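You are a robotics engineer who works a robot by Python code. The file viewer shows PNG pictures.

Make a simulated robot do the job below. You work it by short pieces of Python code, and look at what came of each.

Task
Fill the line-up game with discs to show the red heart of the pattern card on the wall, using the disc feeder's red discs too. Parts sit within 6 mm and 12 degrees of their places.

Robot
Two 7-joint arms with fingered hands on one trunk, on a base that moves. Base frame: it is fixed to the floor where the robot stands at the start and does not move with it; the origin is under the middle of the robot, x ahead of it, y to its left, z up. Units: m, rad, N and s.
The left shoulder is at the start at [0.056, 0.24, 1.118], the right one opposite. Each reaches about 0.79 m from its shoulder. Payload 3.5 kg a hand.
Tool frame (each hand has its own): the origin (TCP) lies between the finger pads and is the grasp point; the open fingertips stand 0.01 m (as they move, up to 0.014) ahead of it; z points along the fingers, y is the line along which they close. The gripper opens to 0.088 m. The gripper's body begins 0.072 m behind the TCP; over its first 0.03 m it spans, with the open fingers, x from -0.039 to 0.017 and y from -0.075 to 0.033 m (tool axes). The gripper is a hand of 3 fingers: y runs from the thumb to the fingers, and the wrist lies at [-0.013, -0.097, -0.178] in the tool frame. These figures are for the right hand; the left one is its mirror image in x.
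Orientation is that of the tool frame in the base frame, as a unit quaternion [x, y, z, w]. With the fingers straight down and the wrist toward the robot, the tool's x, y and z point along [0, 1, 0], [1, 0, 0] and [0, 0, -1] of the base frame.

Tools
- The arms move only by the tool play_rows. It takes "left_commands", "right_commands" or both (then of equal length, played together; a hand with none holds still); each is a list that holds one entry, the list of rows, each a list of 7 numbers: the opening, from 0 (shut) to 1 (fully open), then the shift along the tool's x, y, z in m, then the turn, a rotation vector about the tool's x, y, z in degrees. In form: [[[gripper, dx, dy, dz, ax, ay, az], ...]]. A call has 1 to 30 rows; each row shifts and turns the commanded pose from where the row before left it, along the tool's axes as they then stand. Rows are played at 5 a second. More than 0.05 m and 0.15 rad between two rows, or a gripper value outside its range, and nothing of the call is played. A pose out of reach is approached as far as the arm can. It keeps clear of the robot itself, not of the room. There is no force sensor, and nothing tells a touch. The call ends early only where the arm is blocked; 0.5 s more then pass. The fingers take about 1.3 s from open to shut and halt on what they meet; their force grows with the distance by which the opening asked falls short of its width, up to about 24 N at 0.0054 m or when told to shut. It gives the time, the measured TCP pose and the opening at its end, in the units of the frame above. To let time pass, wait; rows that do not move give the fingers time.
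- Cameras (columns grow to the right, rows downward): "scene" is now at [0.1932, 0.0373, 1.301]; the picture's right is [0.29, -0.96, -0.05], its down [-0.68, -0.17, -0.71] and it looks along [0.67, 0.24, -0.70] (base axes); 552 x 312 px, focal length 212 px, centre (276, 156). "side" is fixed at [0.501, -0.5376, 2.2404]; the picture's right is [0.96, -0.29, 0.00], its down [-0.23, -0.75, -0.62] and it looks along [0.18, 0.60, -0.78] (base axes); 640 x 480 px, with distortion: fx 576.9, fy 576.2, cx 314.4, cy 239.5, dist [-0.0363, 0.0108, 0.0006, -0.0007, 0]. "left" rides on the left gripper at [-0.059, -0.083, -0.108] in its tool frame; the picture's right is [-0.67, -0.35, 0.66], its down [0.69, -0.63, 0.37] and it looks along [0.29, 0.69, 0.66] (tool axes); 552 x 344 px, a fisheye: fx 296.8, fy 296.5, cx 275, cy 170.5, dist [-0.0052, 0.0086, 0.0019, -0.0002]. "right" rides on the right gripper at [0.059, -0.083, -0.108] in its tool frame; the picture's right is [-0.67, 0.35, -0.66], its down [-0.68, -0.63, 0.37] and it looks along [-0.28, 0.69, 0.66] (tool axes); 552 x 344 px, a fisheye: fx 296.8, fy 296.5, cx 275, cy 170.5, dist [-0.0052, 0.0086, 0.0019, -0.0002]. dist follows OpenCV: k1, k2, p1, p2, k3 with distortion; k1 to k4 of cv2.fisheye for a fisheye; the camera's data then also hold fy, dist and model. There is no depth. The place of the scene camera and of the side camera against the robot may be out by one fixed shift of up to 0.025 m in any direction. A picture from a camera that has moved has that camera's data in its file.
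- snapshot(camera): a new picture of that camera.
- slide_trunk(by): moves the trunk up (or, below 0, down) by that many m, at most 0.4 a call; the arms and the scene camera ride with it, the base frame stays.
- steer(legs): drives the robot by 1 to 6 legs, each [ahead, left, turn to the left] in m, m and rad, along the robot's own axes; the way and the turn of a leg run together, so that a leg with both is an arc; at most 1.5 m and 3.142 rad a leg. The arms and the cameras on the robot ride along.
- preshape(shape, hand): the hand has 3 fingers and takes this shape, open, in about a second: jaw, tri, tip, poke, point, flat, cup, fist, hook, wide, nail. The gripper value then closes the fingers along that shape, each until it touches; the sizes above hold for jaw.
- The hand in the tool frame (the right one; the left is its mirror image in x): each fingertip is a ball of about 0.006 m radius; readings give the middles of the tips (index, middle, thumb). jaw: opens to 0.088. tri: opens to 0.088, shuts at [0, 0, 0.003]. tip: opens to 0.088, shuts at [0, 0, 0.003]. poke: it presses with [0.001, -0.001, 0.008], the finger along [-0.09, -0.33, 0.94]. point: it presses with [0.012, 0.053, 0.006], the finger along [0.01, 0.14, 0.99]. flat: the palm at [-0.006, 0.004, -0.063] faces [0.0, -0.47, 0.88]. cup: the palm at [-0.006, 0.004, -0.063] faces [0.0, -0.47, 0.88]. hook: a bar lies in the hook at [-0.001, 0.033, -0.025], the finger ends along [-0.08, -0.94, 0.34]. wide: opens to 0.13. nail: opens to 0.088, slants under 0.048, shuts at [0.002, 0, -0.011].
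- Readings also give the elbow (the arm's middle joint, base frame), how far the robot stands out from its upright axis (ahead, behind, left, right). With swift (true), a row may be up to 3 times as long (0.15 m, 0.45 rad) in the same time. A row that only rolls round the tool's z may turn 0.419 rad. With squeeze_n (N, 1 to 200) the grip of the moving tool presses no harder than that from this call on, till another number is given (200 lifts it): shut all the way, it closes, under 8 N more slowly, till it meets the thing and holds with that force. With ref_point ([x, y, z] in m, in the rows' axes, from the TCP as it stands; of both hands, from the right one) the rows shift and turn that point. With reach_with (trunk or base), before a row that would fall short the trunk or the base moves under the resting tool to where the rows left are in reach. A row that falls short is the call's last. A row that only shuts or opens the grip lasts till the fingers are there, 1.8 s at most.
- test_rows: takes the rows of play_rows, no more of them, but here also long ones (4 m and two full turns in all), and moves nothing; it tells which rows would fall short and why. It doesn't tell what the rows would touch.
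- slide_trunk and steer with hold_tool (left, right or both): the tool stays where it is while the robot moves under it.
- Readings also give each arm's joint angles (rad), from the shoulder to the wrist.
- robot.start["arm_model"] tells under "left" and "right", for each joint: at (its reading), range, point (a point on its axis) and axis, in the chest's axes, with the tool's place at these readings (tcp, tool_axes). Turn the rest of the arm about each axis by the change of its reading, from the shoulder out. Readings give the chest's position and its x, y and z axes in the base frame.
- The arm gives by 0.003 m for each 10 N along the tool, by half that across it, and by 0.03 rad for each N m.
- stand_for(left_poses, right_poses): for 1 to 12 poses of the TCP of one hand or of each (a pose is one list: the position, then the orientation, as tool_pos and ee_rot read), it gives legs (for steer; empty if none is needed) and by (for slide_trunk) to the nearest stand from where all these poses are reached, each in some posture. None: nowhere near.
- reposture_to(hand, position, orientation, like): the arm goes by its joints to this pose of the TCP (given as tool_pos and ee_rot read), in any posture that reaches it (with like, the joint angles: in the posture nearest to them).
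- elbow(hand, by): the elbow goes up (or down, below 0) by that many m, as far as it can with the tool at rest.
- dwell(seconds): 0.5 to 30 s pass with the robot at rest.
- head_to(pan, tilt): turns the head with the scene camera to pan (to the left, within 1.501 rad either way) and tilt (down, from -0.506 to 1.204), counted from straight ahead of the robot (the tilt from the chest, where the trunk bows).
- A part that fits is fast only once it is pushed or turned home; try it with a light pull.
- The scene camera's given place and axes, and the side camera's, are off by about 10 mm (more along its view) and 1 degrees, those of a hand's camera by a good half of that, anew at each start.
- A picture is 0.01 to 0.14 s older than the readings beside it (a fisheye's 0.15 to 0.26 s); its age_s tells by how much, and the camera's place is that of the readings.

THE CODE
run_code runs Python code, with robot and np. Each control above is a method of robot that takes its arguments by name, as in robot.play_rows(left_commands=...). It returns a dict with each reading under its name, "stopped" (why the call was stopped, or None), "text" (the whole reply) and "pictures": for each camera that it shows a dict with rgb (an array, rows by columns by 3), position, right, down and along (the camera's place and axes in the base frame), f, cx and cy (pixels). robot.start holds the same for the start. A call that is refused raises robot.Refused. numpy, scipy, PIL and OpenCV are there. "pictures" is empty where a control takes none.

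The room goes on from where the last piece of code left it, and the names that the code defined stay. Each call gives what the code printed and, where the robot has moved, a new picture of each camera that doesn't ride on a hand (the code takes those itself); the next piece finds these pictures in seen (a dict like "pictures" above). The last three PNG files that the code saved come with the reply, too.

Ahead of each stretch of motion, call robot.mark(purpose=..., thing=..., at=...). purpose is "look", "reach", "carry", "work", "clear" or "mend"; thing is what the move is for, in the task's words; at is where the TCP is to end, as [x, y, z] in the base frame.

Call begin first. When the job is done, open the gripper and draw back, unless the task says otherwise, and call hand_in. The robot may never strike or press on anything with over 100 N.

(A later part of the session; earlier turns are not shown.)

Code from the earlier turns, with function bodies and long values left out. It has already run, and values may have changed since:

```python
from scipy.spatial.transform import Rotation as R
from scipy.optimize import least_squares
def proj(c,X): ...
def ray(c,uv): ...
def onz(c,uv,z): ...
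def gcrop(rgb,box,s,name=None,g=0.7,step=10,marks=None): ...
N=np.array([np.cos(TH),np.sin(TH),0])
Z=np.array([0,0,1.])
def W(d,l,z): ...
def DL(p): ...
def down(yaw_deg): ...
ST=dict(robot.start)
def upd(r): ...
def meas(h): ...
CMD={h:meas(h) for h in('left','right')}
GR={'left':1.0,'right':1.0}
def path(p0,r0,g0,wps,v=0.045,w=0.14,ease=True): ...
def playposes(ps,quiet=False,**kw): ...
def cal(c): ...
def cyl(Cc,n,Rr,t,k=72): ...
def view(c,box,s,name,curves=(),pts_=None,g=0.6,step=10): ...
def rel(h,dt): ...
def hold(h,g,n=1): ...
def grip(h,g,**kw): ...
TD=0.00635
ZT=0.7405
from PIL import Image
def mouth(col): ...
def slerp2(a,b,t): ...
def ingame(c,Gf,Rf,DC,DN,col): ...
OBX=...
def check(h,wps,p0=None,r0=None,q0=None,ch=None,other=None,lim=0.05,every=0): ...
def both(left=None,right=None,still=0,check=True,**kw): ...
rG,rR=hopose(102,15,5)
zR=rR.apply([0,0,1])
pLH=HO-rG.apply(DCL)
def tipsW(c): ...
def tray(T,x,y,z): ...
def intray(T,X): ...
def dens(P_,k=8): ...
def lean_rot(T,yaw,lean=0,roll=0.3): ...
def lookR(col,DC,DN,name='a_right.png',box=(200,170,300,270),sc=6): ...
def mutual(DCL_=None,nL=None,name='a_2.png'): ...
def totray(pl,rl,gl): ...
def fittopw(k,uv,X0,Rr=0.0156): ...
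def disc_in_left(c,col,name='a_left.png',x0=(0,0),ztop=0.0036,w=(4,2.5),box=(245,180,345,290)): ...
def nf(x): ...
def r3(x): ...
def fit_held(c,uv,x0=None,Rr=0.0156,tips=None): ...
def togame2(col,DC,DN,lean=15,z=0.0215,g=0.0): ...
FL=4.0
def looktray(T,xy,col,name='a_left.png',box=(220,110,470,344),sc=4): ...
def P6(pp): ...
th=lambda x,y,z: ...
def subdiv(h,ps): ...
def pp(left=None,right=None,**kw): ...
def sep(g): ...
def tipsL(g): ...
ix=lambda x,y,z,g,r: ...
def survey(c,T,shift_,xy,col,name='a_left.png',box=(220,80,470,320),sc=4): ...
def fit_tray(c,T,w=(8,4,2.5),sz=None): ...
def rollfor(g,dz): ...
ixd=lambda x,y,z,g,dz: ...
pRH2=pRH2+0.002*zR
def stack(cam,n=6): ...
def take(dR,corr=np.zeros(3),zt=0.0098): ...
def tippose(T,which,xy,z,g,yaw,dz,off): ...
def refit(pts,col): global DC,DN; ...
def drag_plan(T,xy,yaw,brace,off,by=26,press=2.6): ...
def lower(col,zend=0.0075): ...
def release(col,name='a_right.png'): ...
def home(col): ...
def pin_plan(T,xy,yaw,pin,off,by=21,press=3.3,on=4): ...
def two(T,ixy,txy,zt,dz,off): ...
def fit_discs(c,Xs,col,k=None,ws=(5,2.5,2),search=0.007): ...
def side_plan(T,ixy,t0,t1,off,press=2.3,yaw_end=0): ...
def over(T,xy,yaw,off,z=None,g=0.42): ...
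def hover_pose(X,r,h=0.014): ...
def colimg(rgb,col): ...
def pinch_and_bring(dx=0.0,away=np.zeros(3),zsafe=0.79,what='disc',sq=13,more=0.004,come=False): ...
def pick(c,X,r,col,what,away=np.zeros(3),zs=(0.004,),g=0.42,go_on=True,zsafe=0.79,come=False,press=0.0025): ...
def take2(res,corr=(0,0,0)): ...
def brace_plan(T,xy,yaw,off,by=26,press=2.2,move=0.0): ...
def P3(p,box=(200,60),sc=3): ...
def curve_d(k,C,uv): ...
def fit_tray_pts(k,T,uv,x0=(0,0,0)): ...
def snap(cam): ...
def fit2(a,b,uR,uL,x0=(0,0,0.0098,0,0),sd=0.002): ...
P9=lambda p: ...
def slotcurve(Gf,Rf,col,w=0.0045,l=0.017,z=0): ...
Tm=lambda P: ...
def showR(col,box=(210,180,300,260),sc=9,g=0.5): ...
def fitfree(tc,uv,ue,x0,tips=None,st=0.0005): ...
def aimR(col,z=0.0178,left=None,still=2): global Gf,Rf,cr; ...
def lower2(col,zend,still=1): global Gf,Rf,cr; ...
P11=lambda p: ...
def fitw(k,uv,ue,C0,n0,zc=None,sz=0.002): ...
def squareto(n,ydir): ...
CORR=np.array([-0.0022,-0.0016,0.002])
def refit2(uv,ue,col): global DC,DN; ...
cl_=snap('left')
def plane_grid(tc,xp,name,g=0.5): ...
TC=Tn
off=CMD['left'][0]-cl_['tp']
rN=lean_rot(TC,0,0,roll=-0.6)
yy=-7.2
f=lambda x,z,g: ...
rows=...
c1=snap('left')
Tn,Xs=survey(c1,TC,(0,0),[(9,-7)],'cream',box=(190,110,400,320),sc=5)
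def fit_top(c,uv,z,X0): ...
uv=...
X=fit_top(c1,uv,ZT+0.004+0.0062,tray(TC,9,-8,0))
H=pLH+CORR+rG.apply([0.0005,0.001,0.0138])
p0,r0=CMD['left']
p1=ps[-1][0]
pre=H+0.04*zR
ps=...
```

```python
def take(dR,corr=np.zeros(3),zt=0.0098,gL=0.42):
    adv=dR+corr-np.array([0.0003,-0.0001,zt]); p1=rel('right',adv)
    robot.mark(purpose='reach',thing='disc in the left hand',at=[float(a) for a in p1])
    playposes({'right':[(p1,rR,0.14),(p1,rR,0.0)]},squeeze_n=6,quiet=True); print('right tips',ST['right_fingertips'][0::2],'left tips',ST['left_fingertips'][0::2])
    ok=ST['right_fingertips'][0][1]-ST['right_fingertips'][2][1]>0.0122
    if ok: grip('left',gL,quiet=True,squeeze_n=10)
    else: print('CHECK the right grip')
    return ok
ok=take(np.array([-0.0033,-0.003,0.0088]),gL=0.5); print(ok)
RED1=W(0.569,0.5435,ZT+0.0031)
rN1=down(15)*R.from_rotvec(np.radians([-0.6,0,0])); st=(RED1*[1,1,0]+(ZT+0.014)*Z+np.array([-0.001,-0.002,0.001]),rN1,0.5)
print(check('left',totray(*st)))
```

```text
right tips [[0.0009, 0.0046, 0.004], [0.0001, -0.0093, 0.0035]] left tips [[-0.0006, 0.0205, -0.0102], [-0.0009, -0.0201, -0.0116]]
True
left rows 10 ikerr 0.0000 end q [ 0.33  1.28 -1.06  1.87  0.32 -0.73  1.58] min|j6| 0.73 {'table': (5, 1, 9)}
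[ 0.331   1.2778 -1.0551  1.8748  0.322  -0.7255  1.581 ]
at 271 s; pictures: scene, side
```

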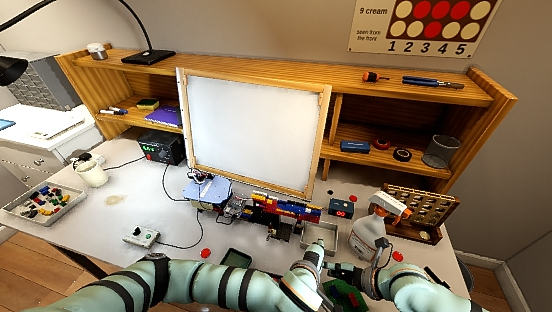

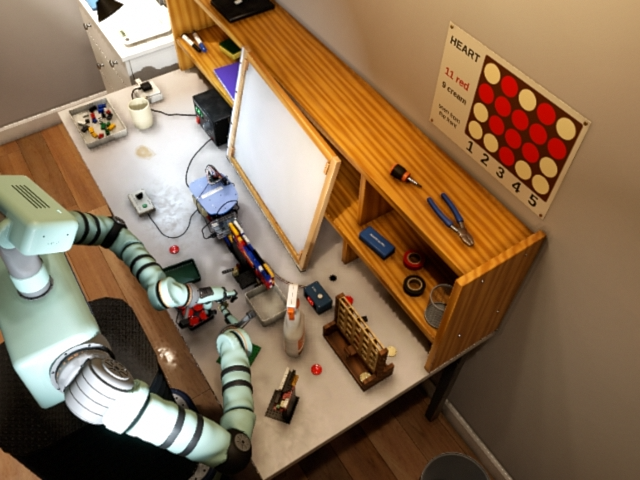

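```python
DC1=np.array([0.0008,-0.0020,0.0094]); DN1=nf([0,0,0,0.0,0.06])
robot.mark(purpose='carry',thing='cream disc to column 2',at=[float(a) for a in mouth(2)+0.03*Z])
both(left=totray(*st), right=togame2(2,DC1,DN1,z=0.0200), still=2, squeeze_n=6)
cr,Gf,Rf,p=lookR(2,DC1,DN1,name=None); DC,DN=DC1.copy(),DN1.copy(); showR(2); print(cr['tips'])
cl_=snap('left'); k=cal(cl_); Xs,pts_=fit_discs(cl_,[RED1],'red',k,search=0.008); print(DL(Xs[0]),len(pts_[0]),(cl_['tr'].inv().apply(Xs[0]-cl_['tp'])*1000).round(1))
view(k,(170,110,420,344),3,'a_left.png',curves=list(cyl(Xs[0],Z,0.0156,TD)),g=0.6);
```

```text
left n 18 t 275.3 dlz [0.5667 0.5443 0.7534] err mm [-0.8  2.5 -2.1] deg [ 0.08  0.26 -0.11] open 0.0442 j [ 0.45  1.32 -1.22  1.88  0.24 -0.72  1.73]
right n 18 t 275.3 dlz [ 0.8547 -0.0474  0.9495] err mm [-2.8  1.8 -3. ] deg [-0.02  0.14 -0.15] open 0.0 j [ 1.15  0.88 -1.08  1.19  1.37 -0.85  0.96]
game fit: off mm [-1.   0.6 -1.6] rot deg [ 0.01  0.   -0.  ] n 273 rms 0.32
disc vs mouth mm [-2.   1.2 18.6] yaw,tilt deg [0.1 0.1]
tips in game [[2.5, 0.2, 25.8], [-11.0, -1.5, 24.1]]
[[ 0.0017  0.0029  0.0025]
 [-0.007  -0.0029 -0.0493]
 [-0.0004 -0.0106  0.0029]]
[0.5672 0.5427 0.7436] 35 [-1.7  0.4  9.8]
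at 275 s; pictures: scene, side, a_right.png, a_left.png
```

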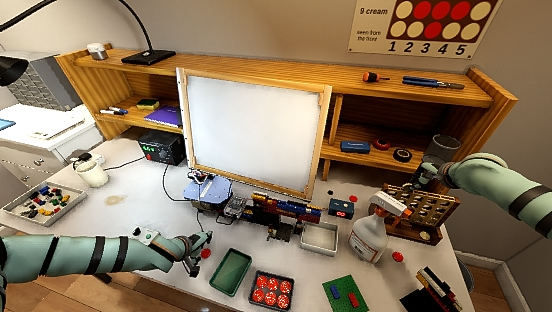

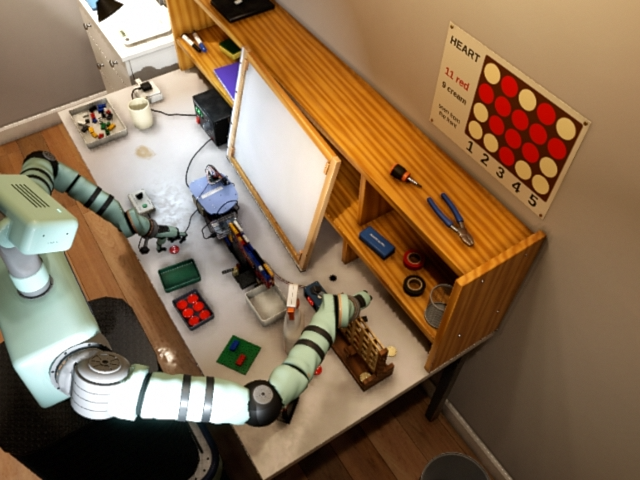

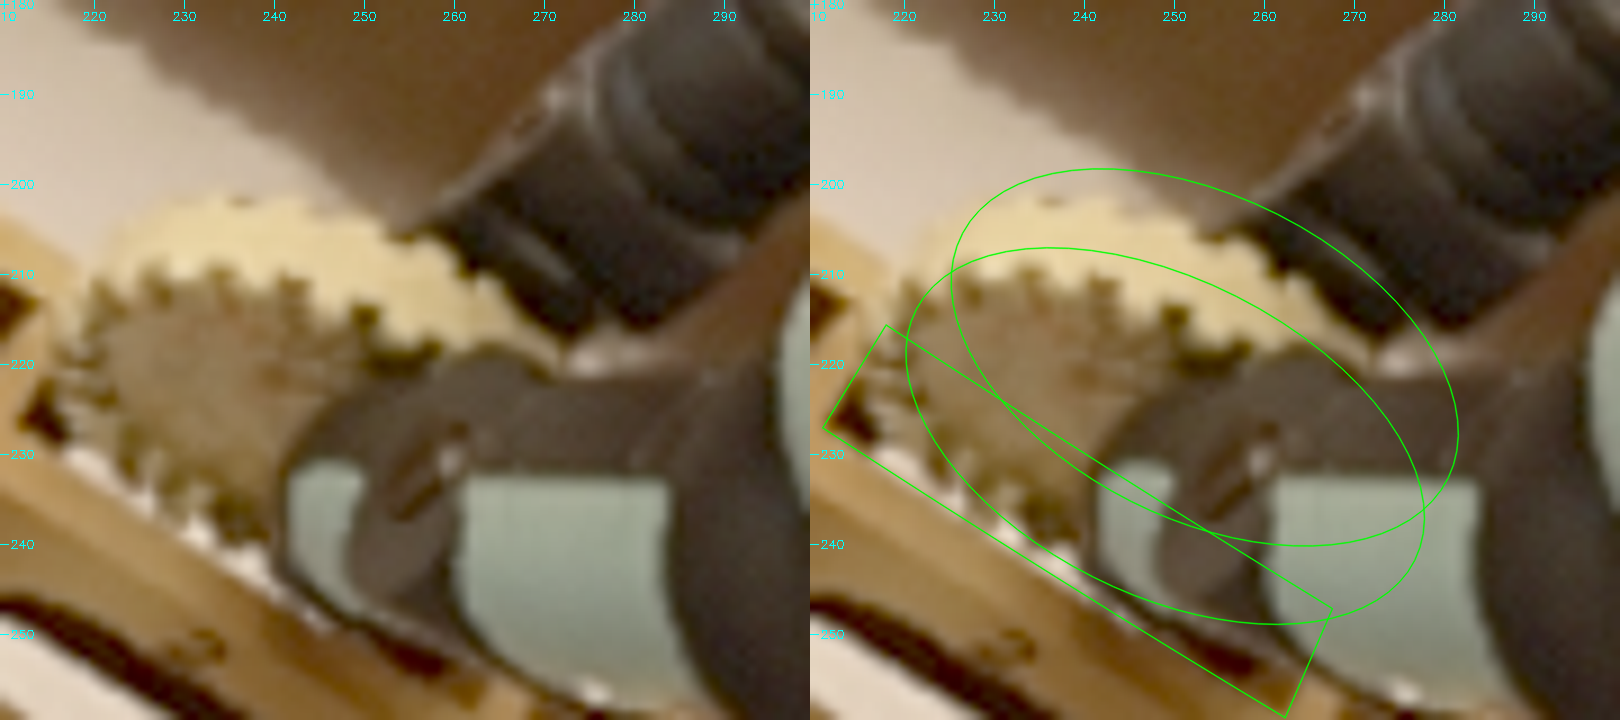

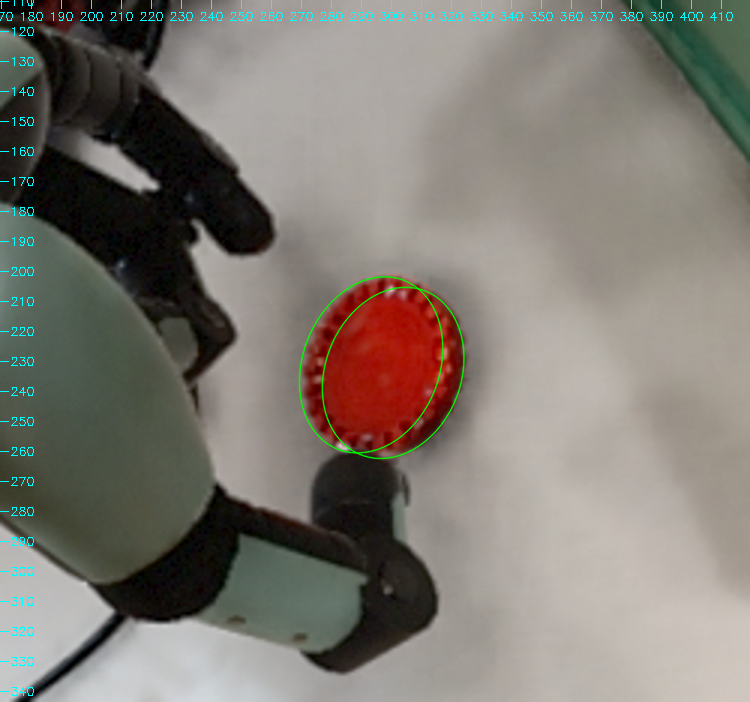

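```python
RED1=Xs[0]
refit2([(90,270),(125,225),(175,203),(220,196),(285,198),(350,208),(430,235),(495,275),(545,335),(58,330),(55,385),(90,445),(150,505),(205,535),(250,560)],[(95,293),(150,270),(220,266),(290,280),(362,309)],2)
showR(2)
```

```text
[ 2.3 -3.4 10.4] [ 0.076  0.997 -0.003] [ 0.1 -0.4 -0.8 -0.7 -0.4  0.1  0.6  0.4 -1.1  0.3  0.4  0.1  0.2 -0.6 -0.5  0.2  0.5  0.8  0.8  0.6  0.4]
disc vs mouth mm [-3.3  2.9 17.9] yaw,tilt deg [3.4 4.6]
tips in game [[2.5, 0.2, 25.8], [-11.0, -1.5, 24.1]]
at 275 s; pictures: a_right.png
```

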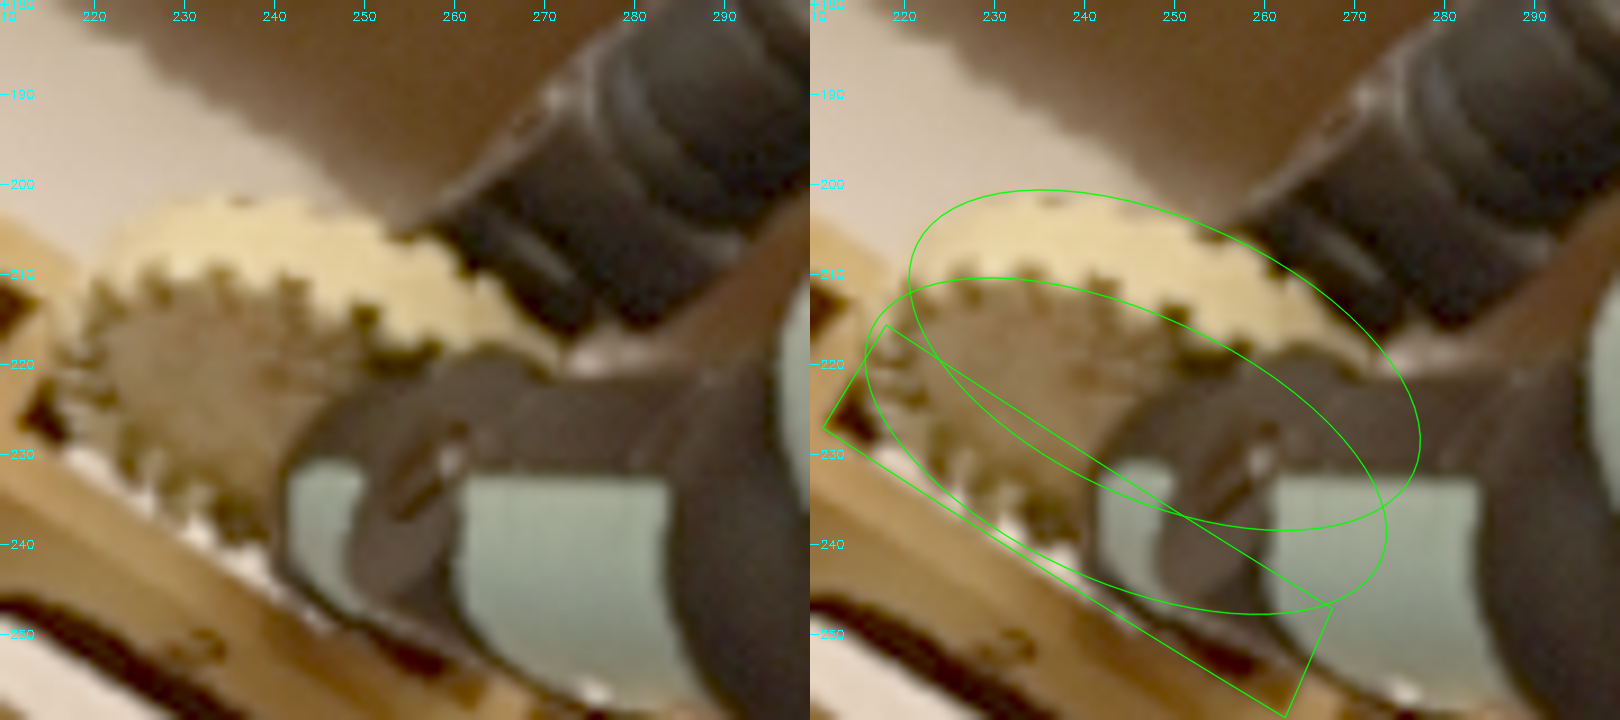

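```python
cr['tips']=np.array([[0.0007,0.0044,0.0034],[0,0,0],[-0.0002,-0.0099,0.0026]])
refit2([(90,270),(125,225),(175,203),(220,196),(285,198),(350,208),(430,235),(495,275),(545,335),(58,330),(55,385),(90,445),(150,505),(205,535),(250,560)],[(95,293),(150,270),(220,266),(290,280),(362,309)],2)
p=aimR(2)
```

```text
[ 1.8 -2.4 11.9] [0.079 0.997 0.008] [ 0.1 -0.4 -0.7 -0.7 -0.4  0.1  0.6  0.5 -1.   0.3  0.4  0.   0.1 -0.5 -0.4  0.2  0.5  0.7  0.7  0.5  0.3]
disc vs mouth mm [-2.2  2.9 16.5] yaw,tilt deg [3.8 4.1]
right n 3 t 276.1 dlz [ 0.8585 -0.0514  0.9524] err mm [-1.6  0.9 -1.3] deg [-0.31 -0.02 -0.54] open 0.0 j [ 1.19  0.85 -1.09  1.13  1.42 -0.94  1.01]
game fit: off mm [-1.  -0.6  0. ] rot deg [-0.03  0.    0.1 ] n 288 rms 0.35
disc vs mouth mm [ 1.3  0.2 17.9] yaw,tilt deg [0.2 0.4]
tips in game [[6.4, -2.7, 26.9], [-7.2, -3.6, 26.0]]
at 276 s; pictures: scene, side, a_right.png
```

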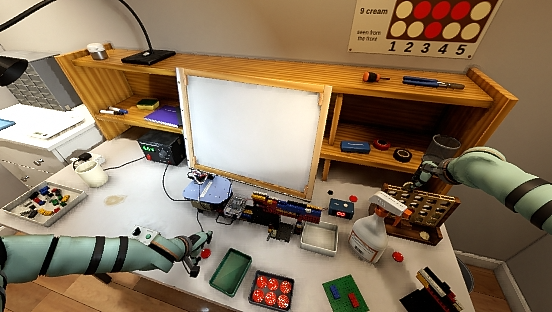

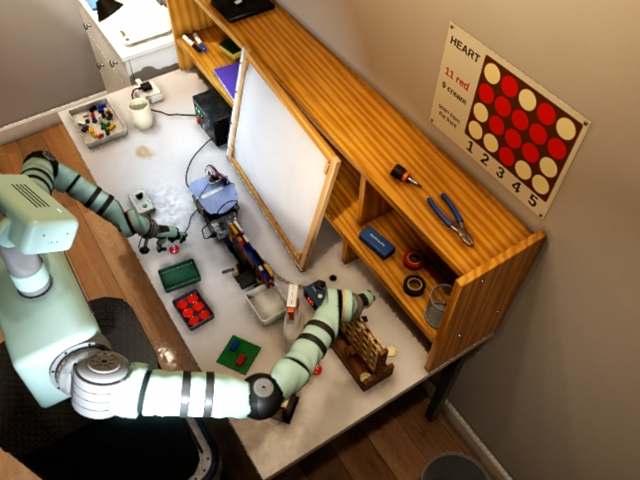

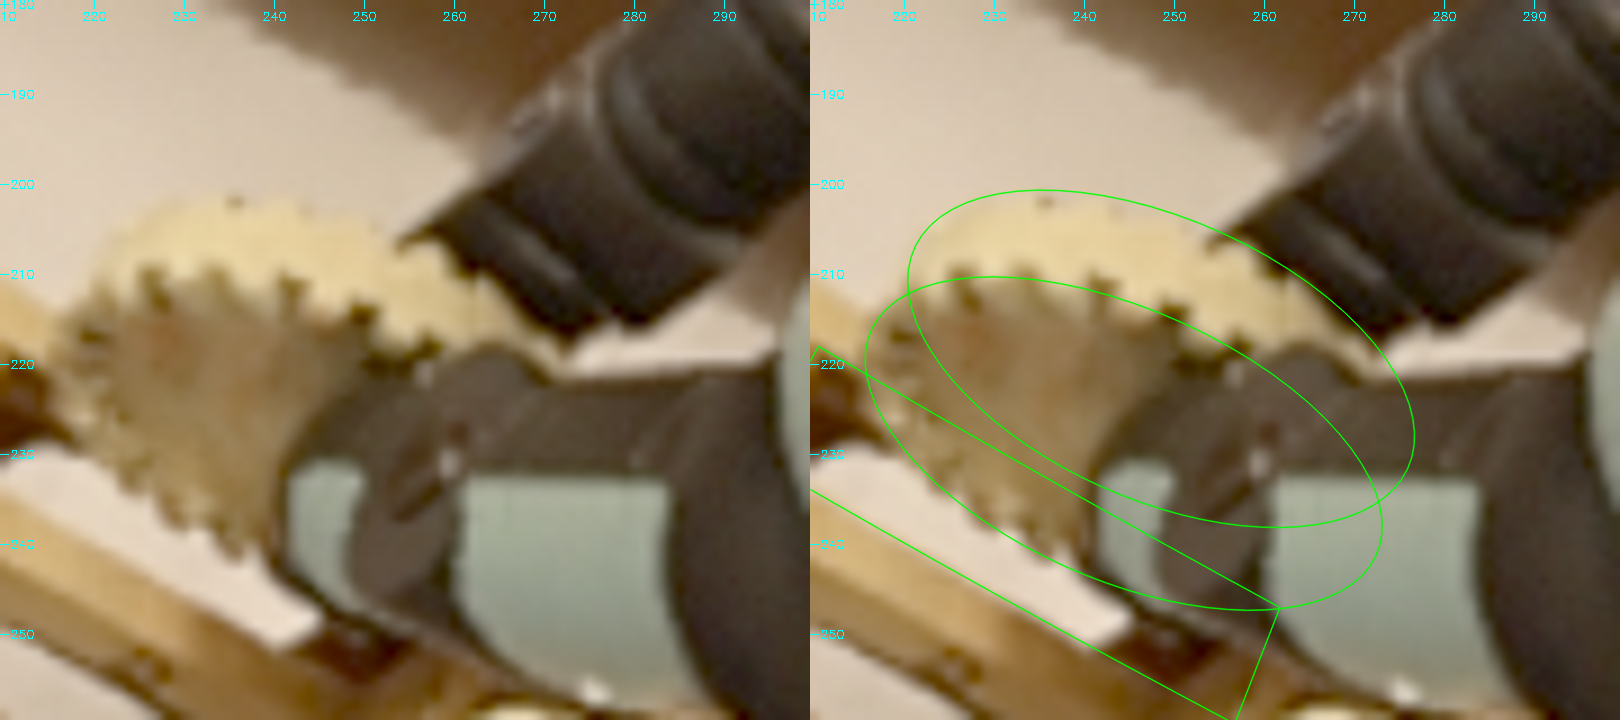

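```python
def lower2(col,zend,still=1):
    global cr,Gf,Rf
    p,n=ingame(cr,Gf,Rf,DC,DN,col); p0,r0=CMD['right']; q=p0-Rf.apply([p[0],p[1],0]); d=p[2]-zend
    robot.mark(purpose='carry',thing='disc into column %d'%col,at=[float(a) for a in q-d*Z])
    pp(right=[(q-a*d*Z,r0,0.0) for a in(0.04,0.25,0.6,1)+(1,)*still])
    cr,Gf,Rf,p=lookR(col,DC,DN,name=None); showR(col); print(cr['tips'][[0,2]].tolist()); return p
p=lower2(2,0.0055)
```

```text
disc vs mouth mm [ 1.3  0.2 17.9] yaw,tilt deg [0.2 0.4]
right n 5 t 277.4 dlz [ 0.8593 -0.0514  0.9404] err mm [ 0.5  1.1 -0.9] deg [ 0.26 -0.21 -0.3 ] open 0.0 j [ 1.19  0.84 -1.13  1.11  1.44 -0.9   1.  ]
game fit: off mm [-0.1  0.4 -1.1] rot deg [ 0.01  0.   -0.01] n 244 rms 0.32
disc vs mouth mm [ 1.  -0.8  7. ] yaw,tilt deg [ 0.2 -0.3]
tips in game [[6.3, -3.7, 15.9], [-7.3, -4.6, 15.2]]
[[0.0017, 0.0029, 0.0025], [-0.0004, -0.0106, 0.0029]]
at 277 s; pictures: scene, side, a_right.png
```

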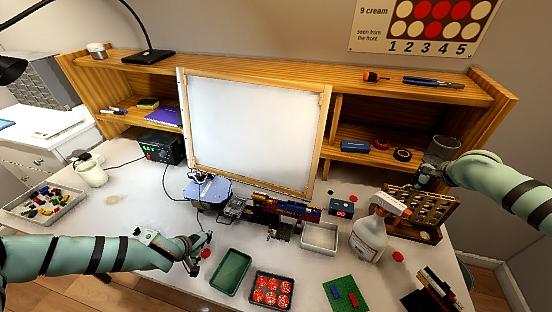

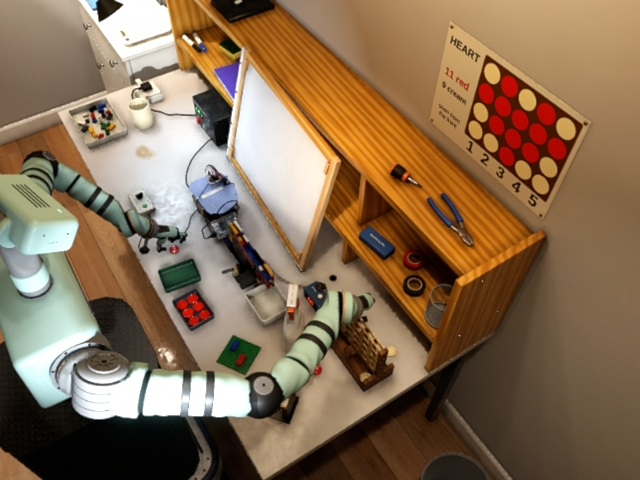

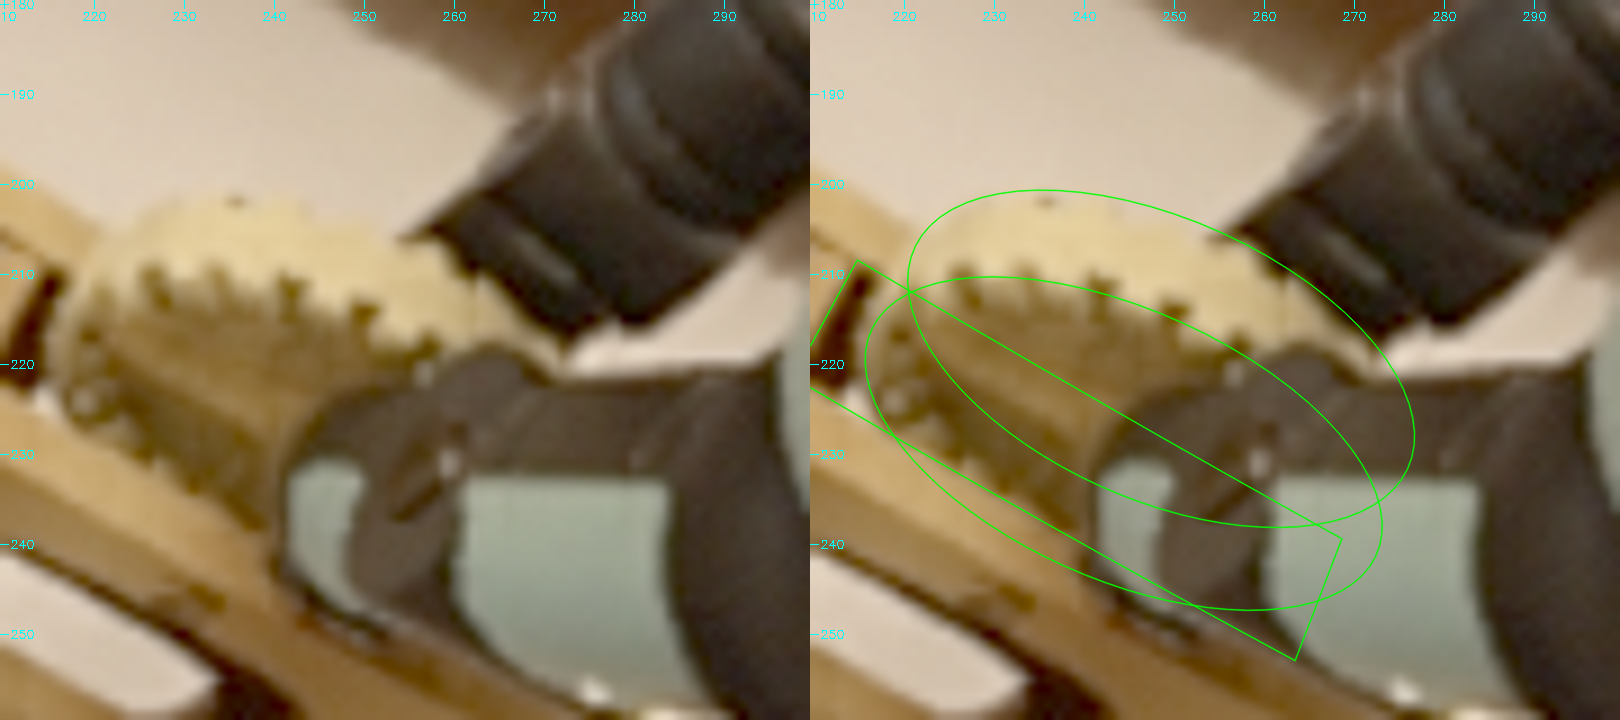

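```python
c=release(2)
cl_=snap('left'); k=cal(cl_); Xs,pts_=fit_discs(cl_,[RED1],'red',k,search=0.003); RED1=Xs[0]; off=CMD['left'][0]-cl_['tp']; print(DL(RED1),off*1000)
NAILM=np.array([-0.0006,-0.0006,0])   # middle between the left nails, tool frame
def nail_rows(X,r,off,zs=(0.006,0.0005),press=0.0042,g=0.47,h='left'):
    """X: middle of the disc; rows that stand the nails on its floor"""
    p=X-Z*TD/2-r.apply(NAILM)+off
    return [(p+z*Z,r,g) for z in zs]+[(p-press*Z,r,g)]*2
hr=home(2); nl=nail_rows(RED1,rN1,off-0.001*N)
robot.mark(purpose='reach',thing='loose red disc',at=[float(a) for a in nl[-1][0]])
pp(left=hold('left',GR['left'],len(hr)-len(nl))+nl,right=hr,squeeze_n=10)
def nail_look(col,X,h='left',box=(225,170,335,280)):
    c=snap(h); k=cal(c); Xs,pts_=fit_discs(c,[X],col,k,search=0.003); d=c['tr'].inv().apply(Xs[0]-c['tp'])
    print('disc in tool',(d*1000).round(1),len(pts_[0]),'tips',(c['tips'][[0,2]]*1000).round(1).tolist(),'over floor',((tipsW(c)[[0,2],2]-X[2]+TD/2)*1000).round(1))
    view(k,box,7,'a_left.png',curves=list(cyl(Xs[0],Z,0.0156,TD)),g=0.6); return c,d
c1,d=nail_look('red',RED1)
```

```text
game fit: off mm [-0.   0.4 -1.4] rot deg [ 0.01  0.   -0.02] n 245 rms 0.33
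[0.5663 0.5432 0.7436] [ 1.4946 -2.2279  2.1   ]
left n 17 t 283.0 dlz [0.5673 0.543  0.7363] err mm [ 0.5  1.7 -2. ] deg [ 0.1   0.1  -0.11] open 0.0415 j [ 0.43  1.26 -1.22  1.82  0.2  -0.7   1.73]
right n 17 t 283.0 dlz [0.5854 0.1819 0.8605] err mm [ 0.3 -0.   0.4] deg [-0.14 -0.32  0.15] open 0.0226 j [ 0.68  0.78 -1.16  1.84  1.25 -0.62  2.66]
disc in tool [-0.6  0.2 -7.3] 21 tips [[0.3, 27.4, -11.3], [-0.2, -26.5, -10.6]] over floor [7.4 6.2]
at 283 s; pictures: scene, side, a_right.png, a_left.png
```

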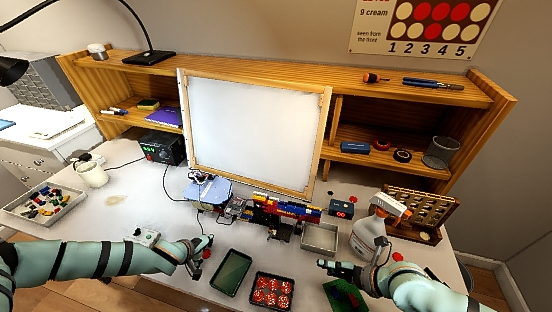

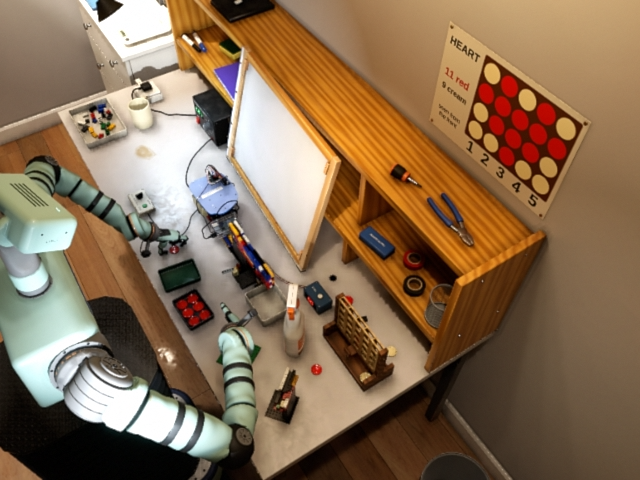

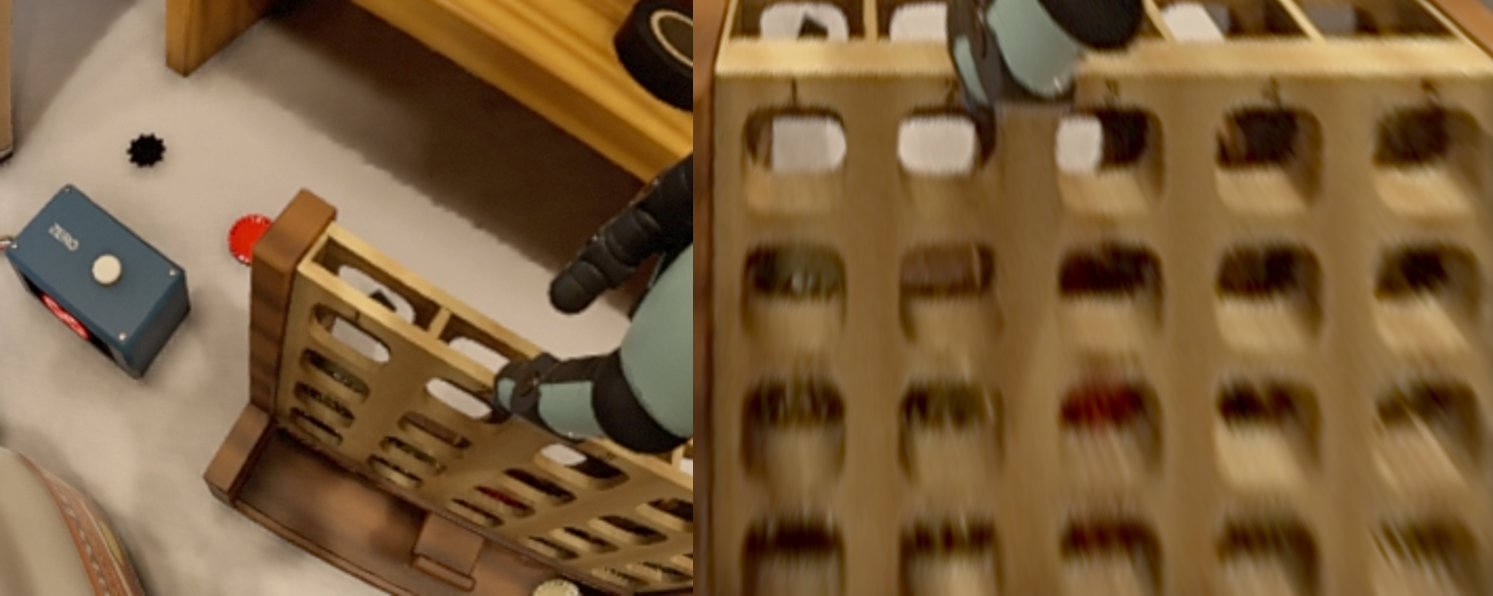

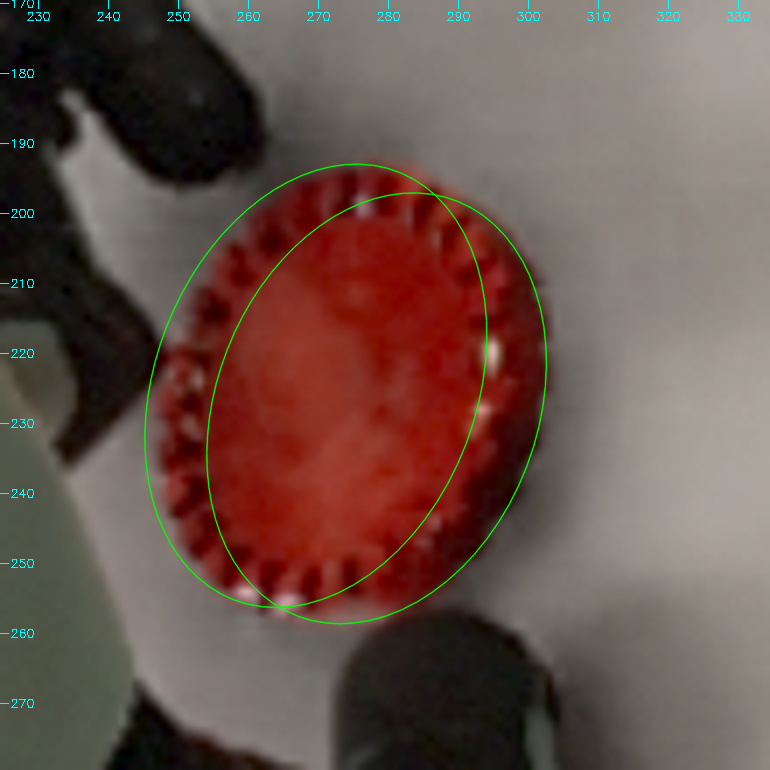

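```python
def nail_bring(what,dx=0.0,more=0.0015,sq=5,corr=(0,0,0)):
    p0,r0=CMD['left']; p0=p0-more*Z+r0.apply([dx,0,0])
    playposes({'left':[(p0,r0,GR['left']-0.03),(p0,r0,0.0)]},squeeze_n=sq,quiet=True); print('pinch tips',ST['left_fingertips'][0::2],'held up',round((meas('left')[0]-p0)[2]*1000,1))
    H=pLH+CORR*0.5+rG.apply([0.0005,0.001,0.0145])+np.array(corr)*1e-3
    robot.mark(purpose='carry',thing=what+' to the right hand',at=[float(a) for a in H])
    ps=[(p0+z*Z,r0,0.0) for z in(0.008,0.016,0.027)]; p1=ps[-1][0]; pre=H+0.04*zR
    ps+=path(p1,r0,0.0,[(p1+0.024*Z,r0,0.0,0.03),((p1+pre)/2*[1,1,0]+0.835*Z,slerp2(r0,rG,0.55),0.0),(pre,rG,0.0),(H,rG,0.0,0.025)])
    playposes({'left':ps+ps[-1:]}); return mutual(np.array([-0.0005,-0.001,-0.0065]))
res=nail_bring('red disc',dx=-0.0005)
```

```text
pinch tips [[-0.0013, 0.0193, -0.0111], [-0.0017, -0.0221, -0.0121]] held up -2.1
left n 15 t 288.5 dlz [0.5874 0.1898 0.8527] err mm [ 1.3  0.  -1.3] deg [0.14 0.13 0.13] open 0.0001 j [ 0.64  0.44 -1.21  2.01  0.35 -1.8   2.  ]
disc in right tool [-1.1 -0.  10.2] left open 0.0001 left tips [[-0.0047, 0.0016, -0.0105], [-0.0018, -0.006, -0.0114]]
at 289 s; pictures: scene, side, a_2.png
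```

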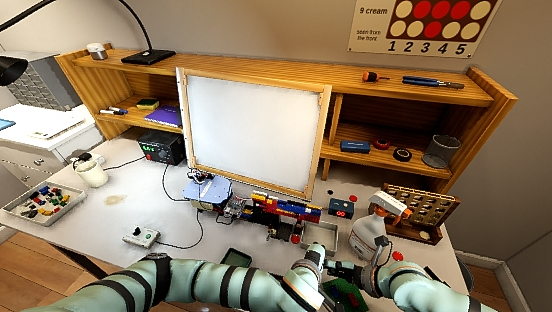

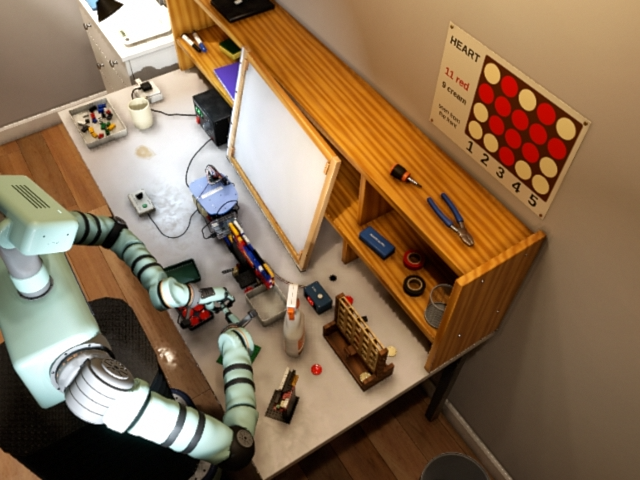

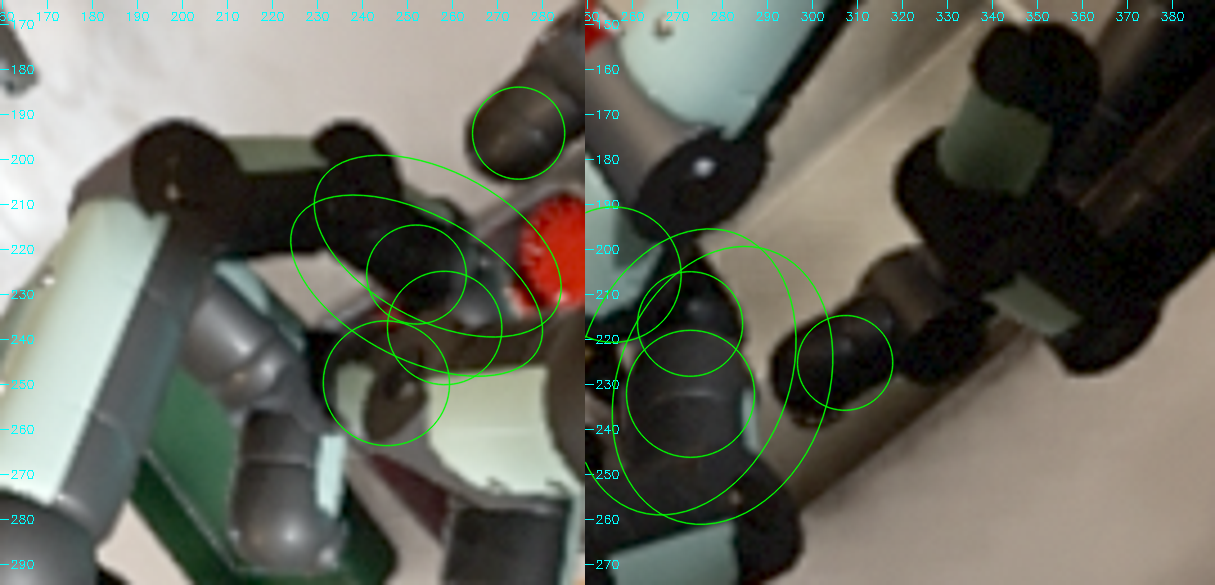

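```python
s=snap('scene'); ks=cal(s); sd=snap('side')
A=gcrop(s['rgb'],(255,195,345,265),10,None); B=gcrop(sd['rgb'],(215,255,305,325),10,None)
Image.fromarray(np.hstack([A,B])).save('a_2.png')
Image.fromarray(np.hstack([(255*(res[0]['rgb']/255.)**0.7).astype(np.uint8),(255*(res[1]['rgb']/255.)**0.7).astype(np.uint8)])).resize((1932,602),Image.BICUBIC).save('a_left.png')
X=onz(ks,np.array([[295,239]]),ZT+0.006); print(DL(X))
for k_,v in OBX.items(): print(k_,v)
```

```text
[0.6926 0.2679 0.7465]
bottle ((0.68, 0.77), (-0.005, 0.09), (0.74, 1.015))
tower ((0.545, 0.66), (-0.15, -0.045), (0.74, 0.868))
game ((0.845, 0.867), (-0.19, 0.025), (0.74, 0.925))
gamebase ((0.8, 0.905), (-0.19, 0.025), (0.74, 0.775))
ramp ((0.7, 0.79), (0.19, 0.6), (0.74, 0.895))
bin ((0.68, 0.78), (0.13, 0.28), (0.74, 0.778))
lever ((0.645, 0.72), (0.29, 0.37), (0.74, 0.79))
shelf ((0.995, 1.25), (-0.23, 1.0), (0.875, 0.9))
side ((0.995, 1.25), (-0.235, -0.21), (0.74, 1.2))
canvas ((0.87, 1.0), (0.24, 0.76), (0.74, 1.2))
counter ((0.83, 0.885), (0.07, 0.16), (0.74, 0.79))
table ((0.46, 1.3), (-0.24, 1.3), (0.7, 0.7405))
at 289 s; pictures: a_2.png, a_left.png
```

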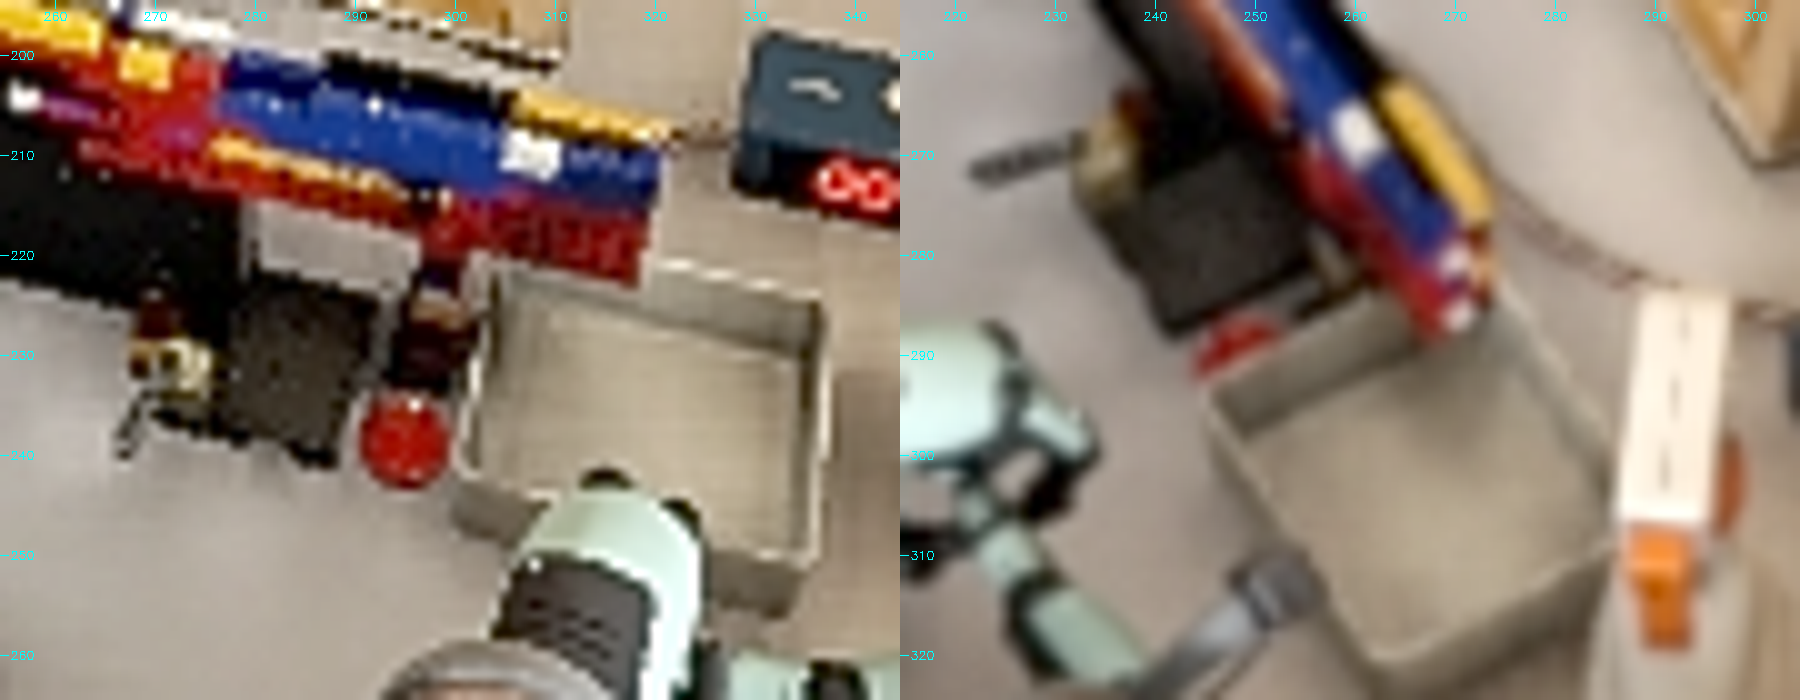

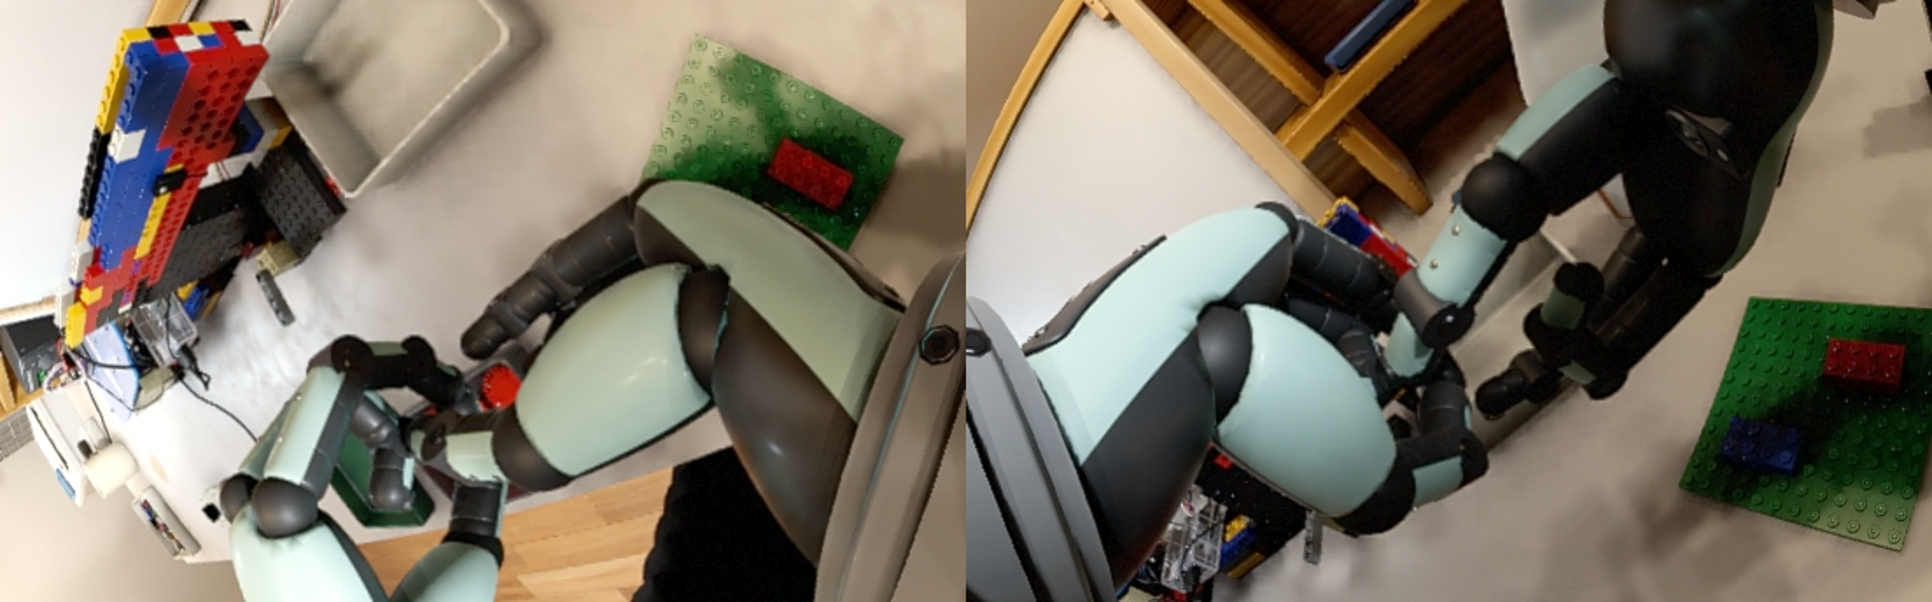

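```python
def tri(obs):
    A=np.zeros((3,3)); b=np.zeros(3)
    for k_,uv in obs:
        d=ray(k_,np.array([uv],float))[0]; d/=np.linalg.norm(d); M=np.eye(3)-np.outer(d,d); A+=M; b+=M@k_['position']
    X=np.linalg.solve(A,b); return X,[np.round(proj(k_,X)[0]-uv,1).tolist() for k_,uv in obs]
kr=cal(res[0]); kd=cal(sd)
gcrop(res[0]['rgb'],(40,0,240,200),5,'a_left.png',g=0.7)
for nm,ob in dict(ramp_low=[(ks,(317.8,222.5)),(kr,(152.5,32))],ramp_top=[(ks,(320,209.5)),(kr,(108,17))],bin=[(ks,(300.3,241.5)),(kr,(201.5,111))],plate=[(ks,(287.5,240.5)),(kr,(196,119))]).items():
    X,e=tri(ob); print(nm,DL(X).round(3),e,proj(kd,X).round(1))
```

```text
ramp_low [0.73  0.203 0.817] [[-0.0, 0.1], [-0.3, -0.2]] [[267.4 288.5]]
ramp_top [0.757 0.205 0.846] [[-0.6, 1.2], [-4.3, -4.2]] [[274.4 278.7]]
bin [0.674 0.247 0.774] [[-0.0, -0.0], [0.0, 0.0]] [[244.7 294.4]]
plate [0.685 0.292 0.738] [[-0.0, 0.0], [-0.1, -0.0]] [[242.  288.8]]
at 289 s; pictures: a_left.png
```

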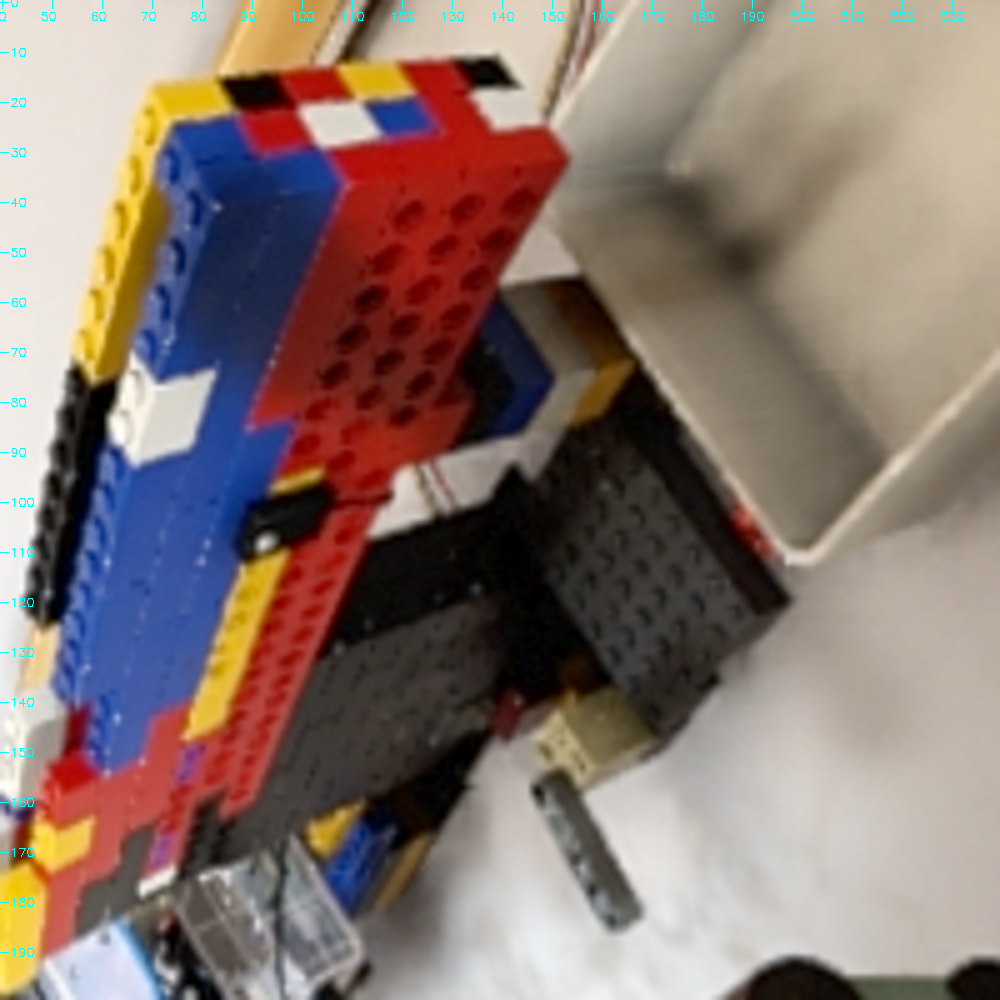

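```python
OBX['ramp']=((0.728,0.79),(0.195,0.6),(0.74,0.895)); OBX['bin']=((0.672,0.78),(0.13,0.25),(0.74,0.776)); OBX['lever']=((0.645,0.72),(0.325,0.37),(0.74,0.79))
RED1=W(0.6926,0.2679,ZT+0.0031); rD=down(15.2)*R.from_rotvec(np.radians([-7,0,0]))
hov=W(0.648,0.268,0.80); pL,rL_=CMD['left']
wl=[(pL+0.035*zR+0.001*Z,rL_,0.1),(hov,rD,0.5,0.035)]; wr=[(pRH2-0.085*zR,rR,0.28,0.03)]
print(check('left',wl))
robot.mark(purpose='mend',thing='dropped red disc by the bin',at=[float(a) for a in hov])
both(left=wl,right=wr,squeeze_n=10)
r=robot.preshape(shape='tip',hand='left'); upd(r); GR['left']=1.0
cl_=snap('left'); k=cal(cl_); Xs,pts_=fit_discs(cl_,[RED1],'red',k,search=0.006); print(DL(Xs[0]),len(pts_[0]))
view(k,(170,70,420,300),4,'a_left.png',curves=list(cyl(Xs[0],Z,0.0156,TD)),g=0.6);
```

```text
left rows 4 ikerr 0.0000 end q [ 0.66  0.57 -1.11  1.79  0.46 -1.52  1.79] min|j6| 1.52 {'ramp': (34, 3, 3), 'bin': (23, 0, 3), 'lever': (50, 0, 3), 'table': (47, 1, 3)}
[ 0.6608  0.5746 -1.1146  1.7911  0.4644 -1.5158  1.7906]
left n 4 t 290.5 dlz [0.6512 0.2722 0.7972] err mm [ 3.2  4.2 -2.8] deg [-0.08  0.37 -0.16] open 0.0422 j [ 0.72  0.61 -1.19  1.79  0.48 -1.51  1.86]
right n 4 t 290.5 dlz [0.5816 0.0996 0.8675] err mm [1.2 2.3 0. ] deg [-0.02 -0.05  0.06] open 0.0226 j [ 0.66  1.04 -1.17  1.92  1.56 -0.5   2.33]
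[0.6996 0.2694 0.7436] 39
at 292 s; pictures: scene, side, a_left.png
```

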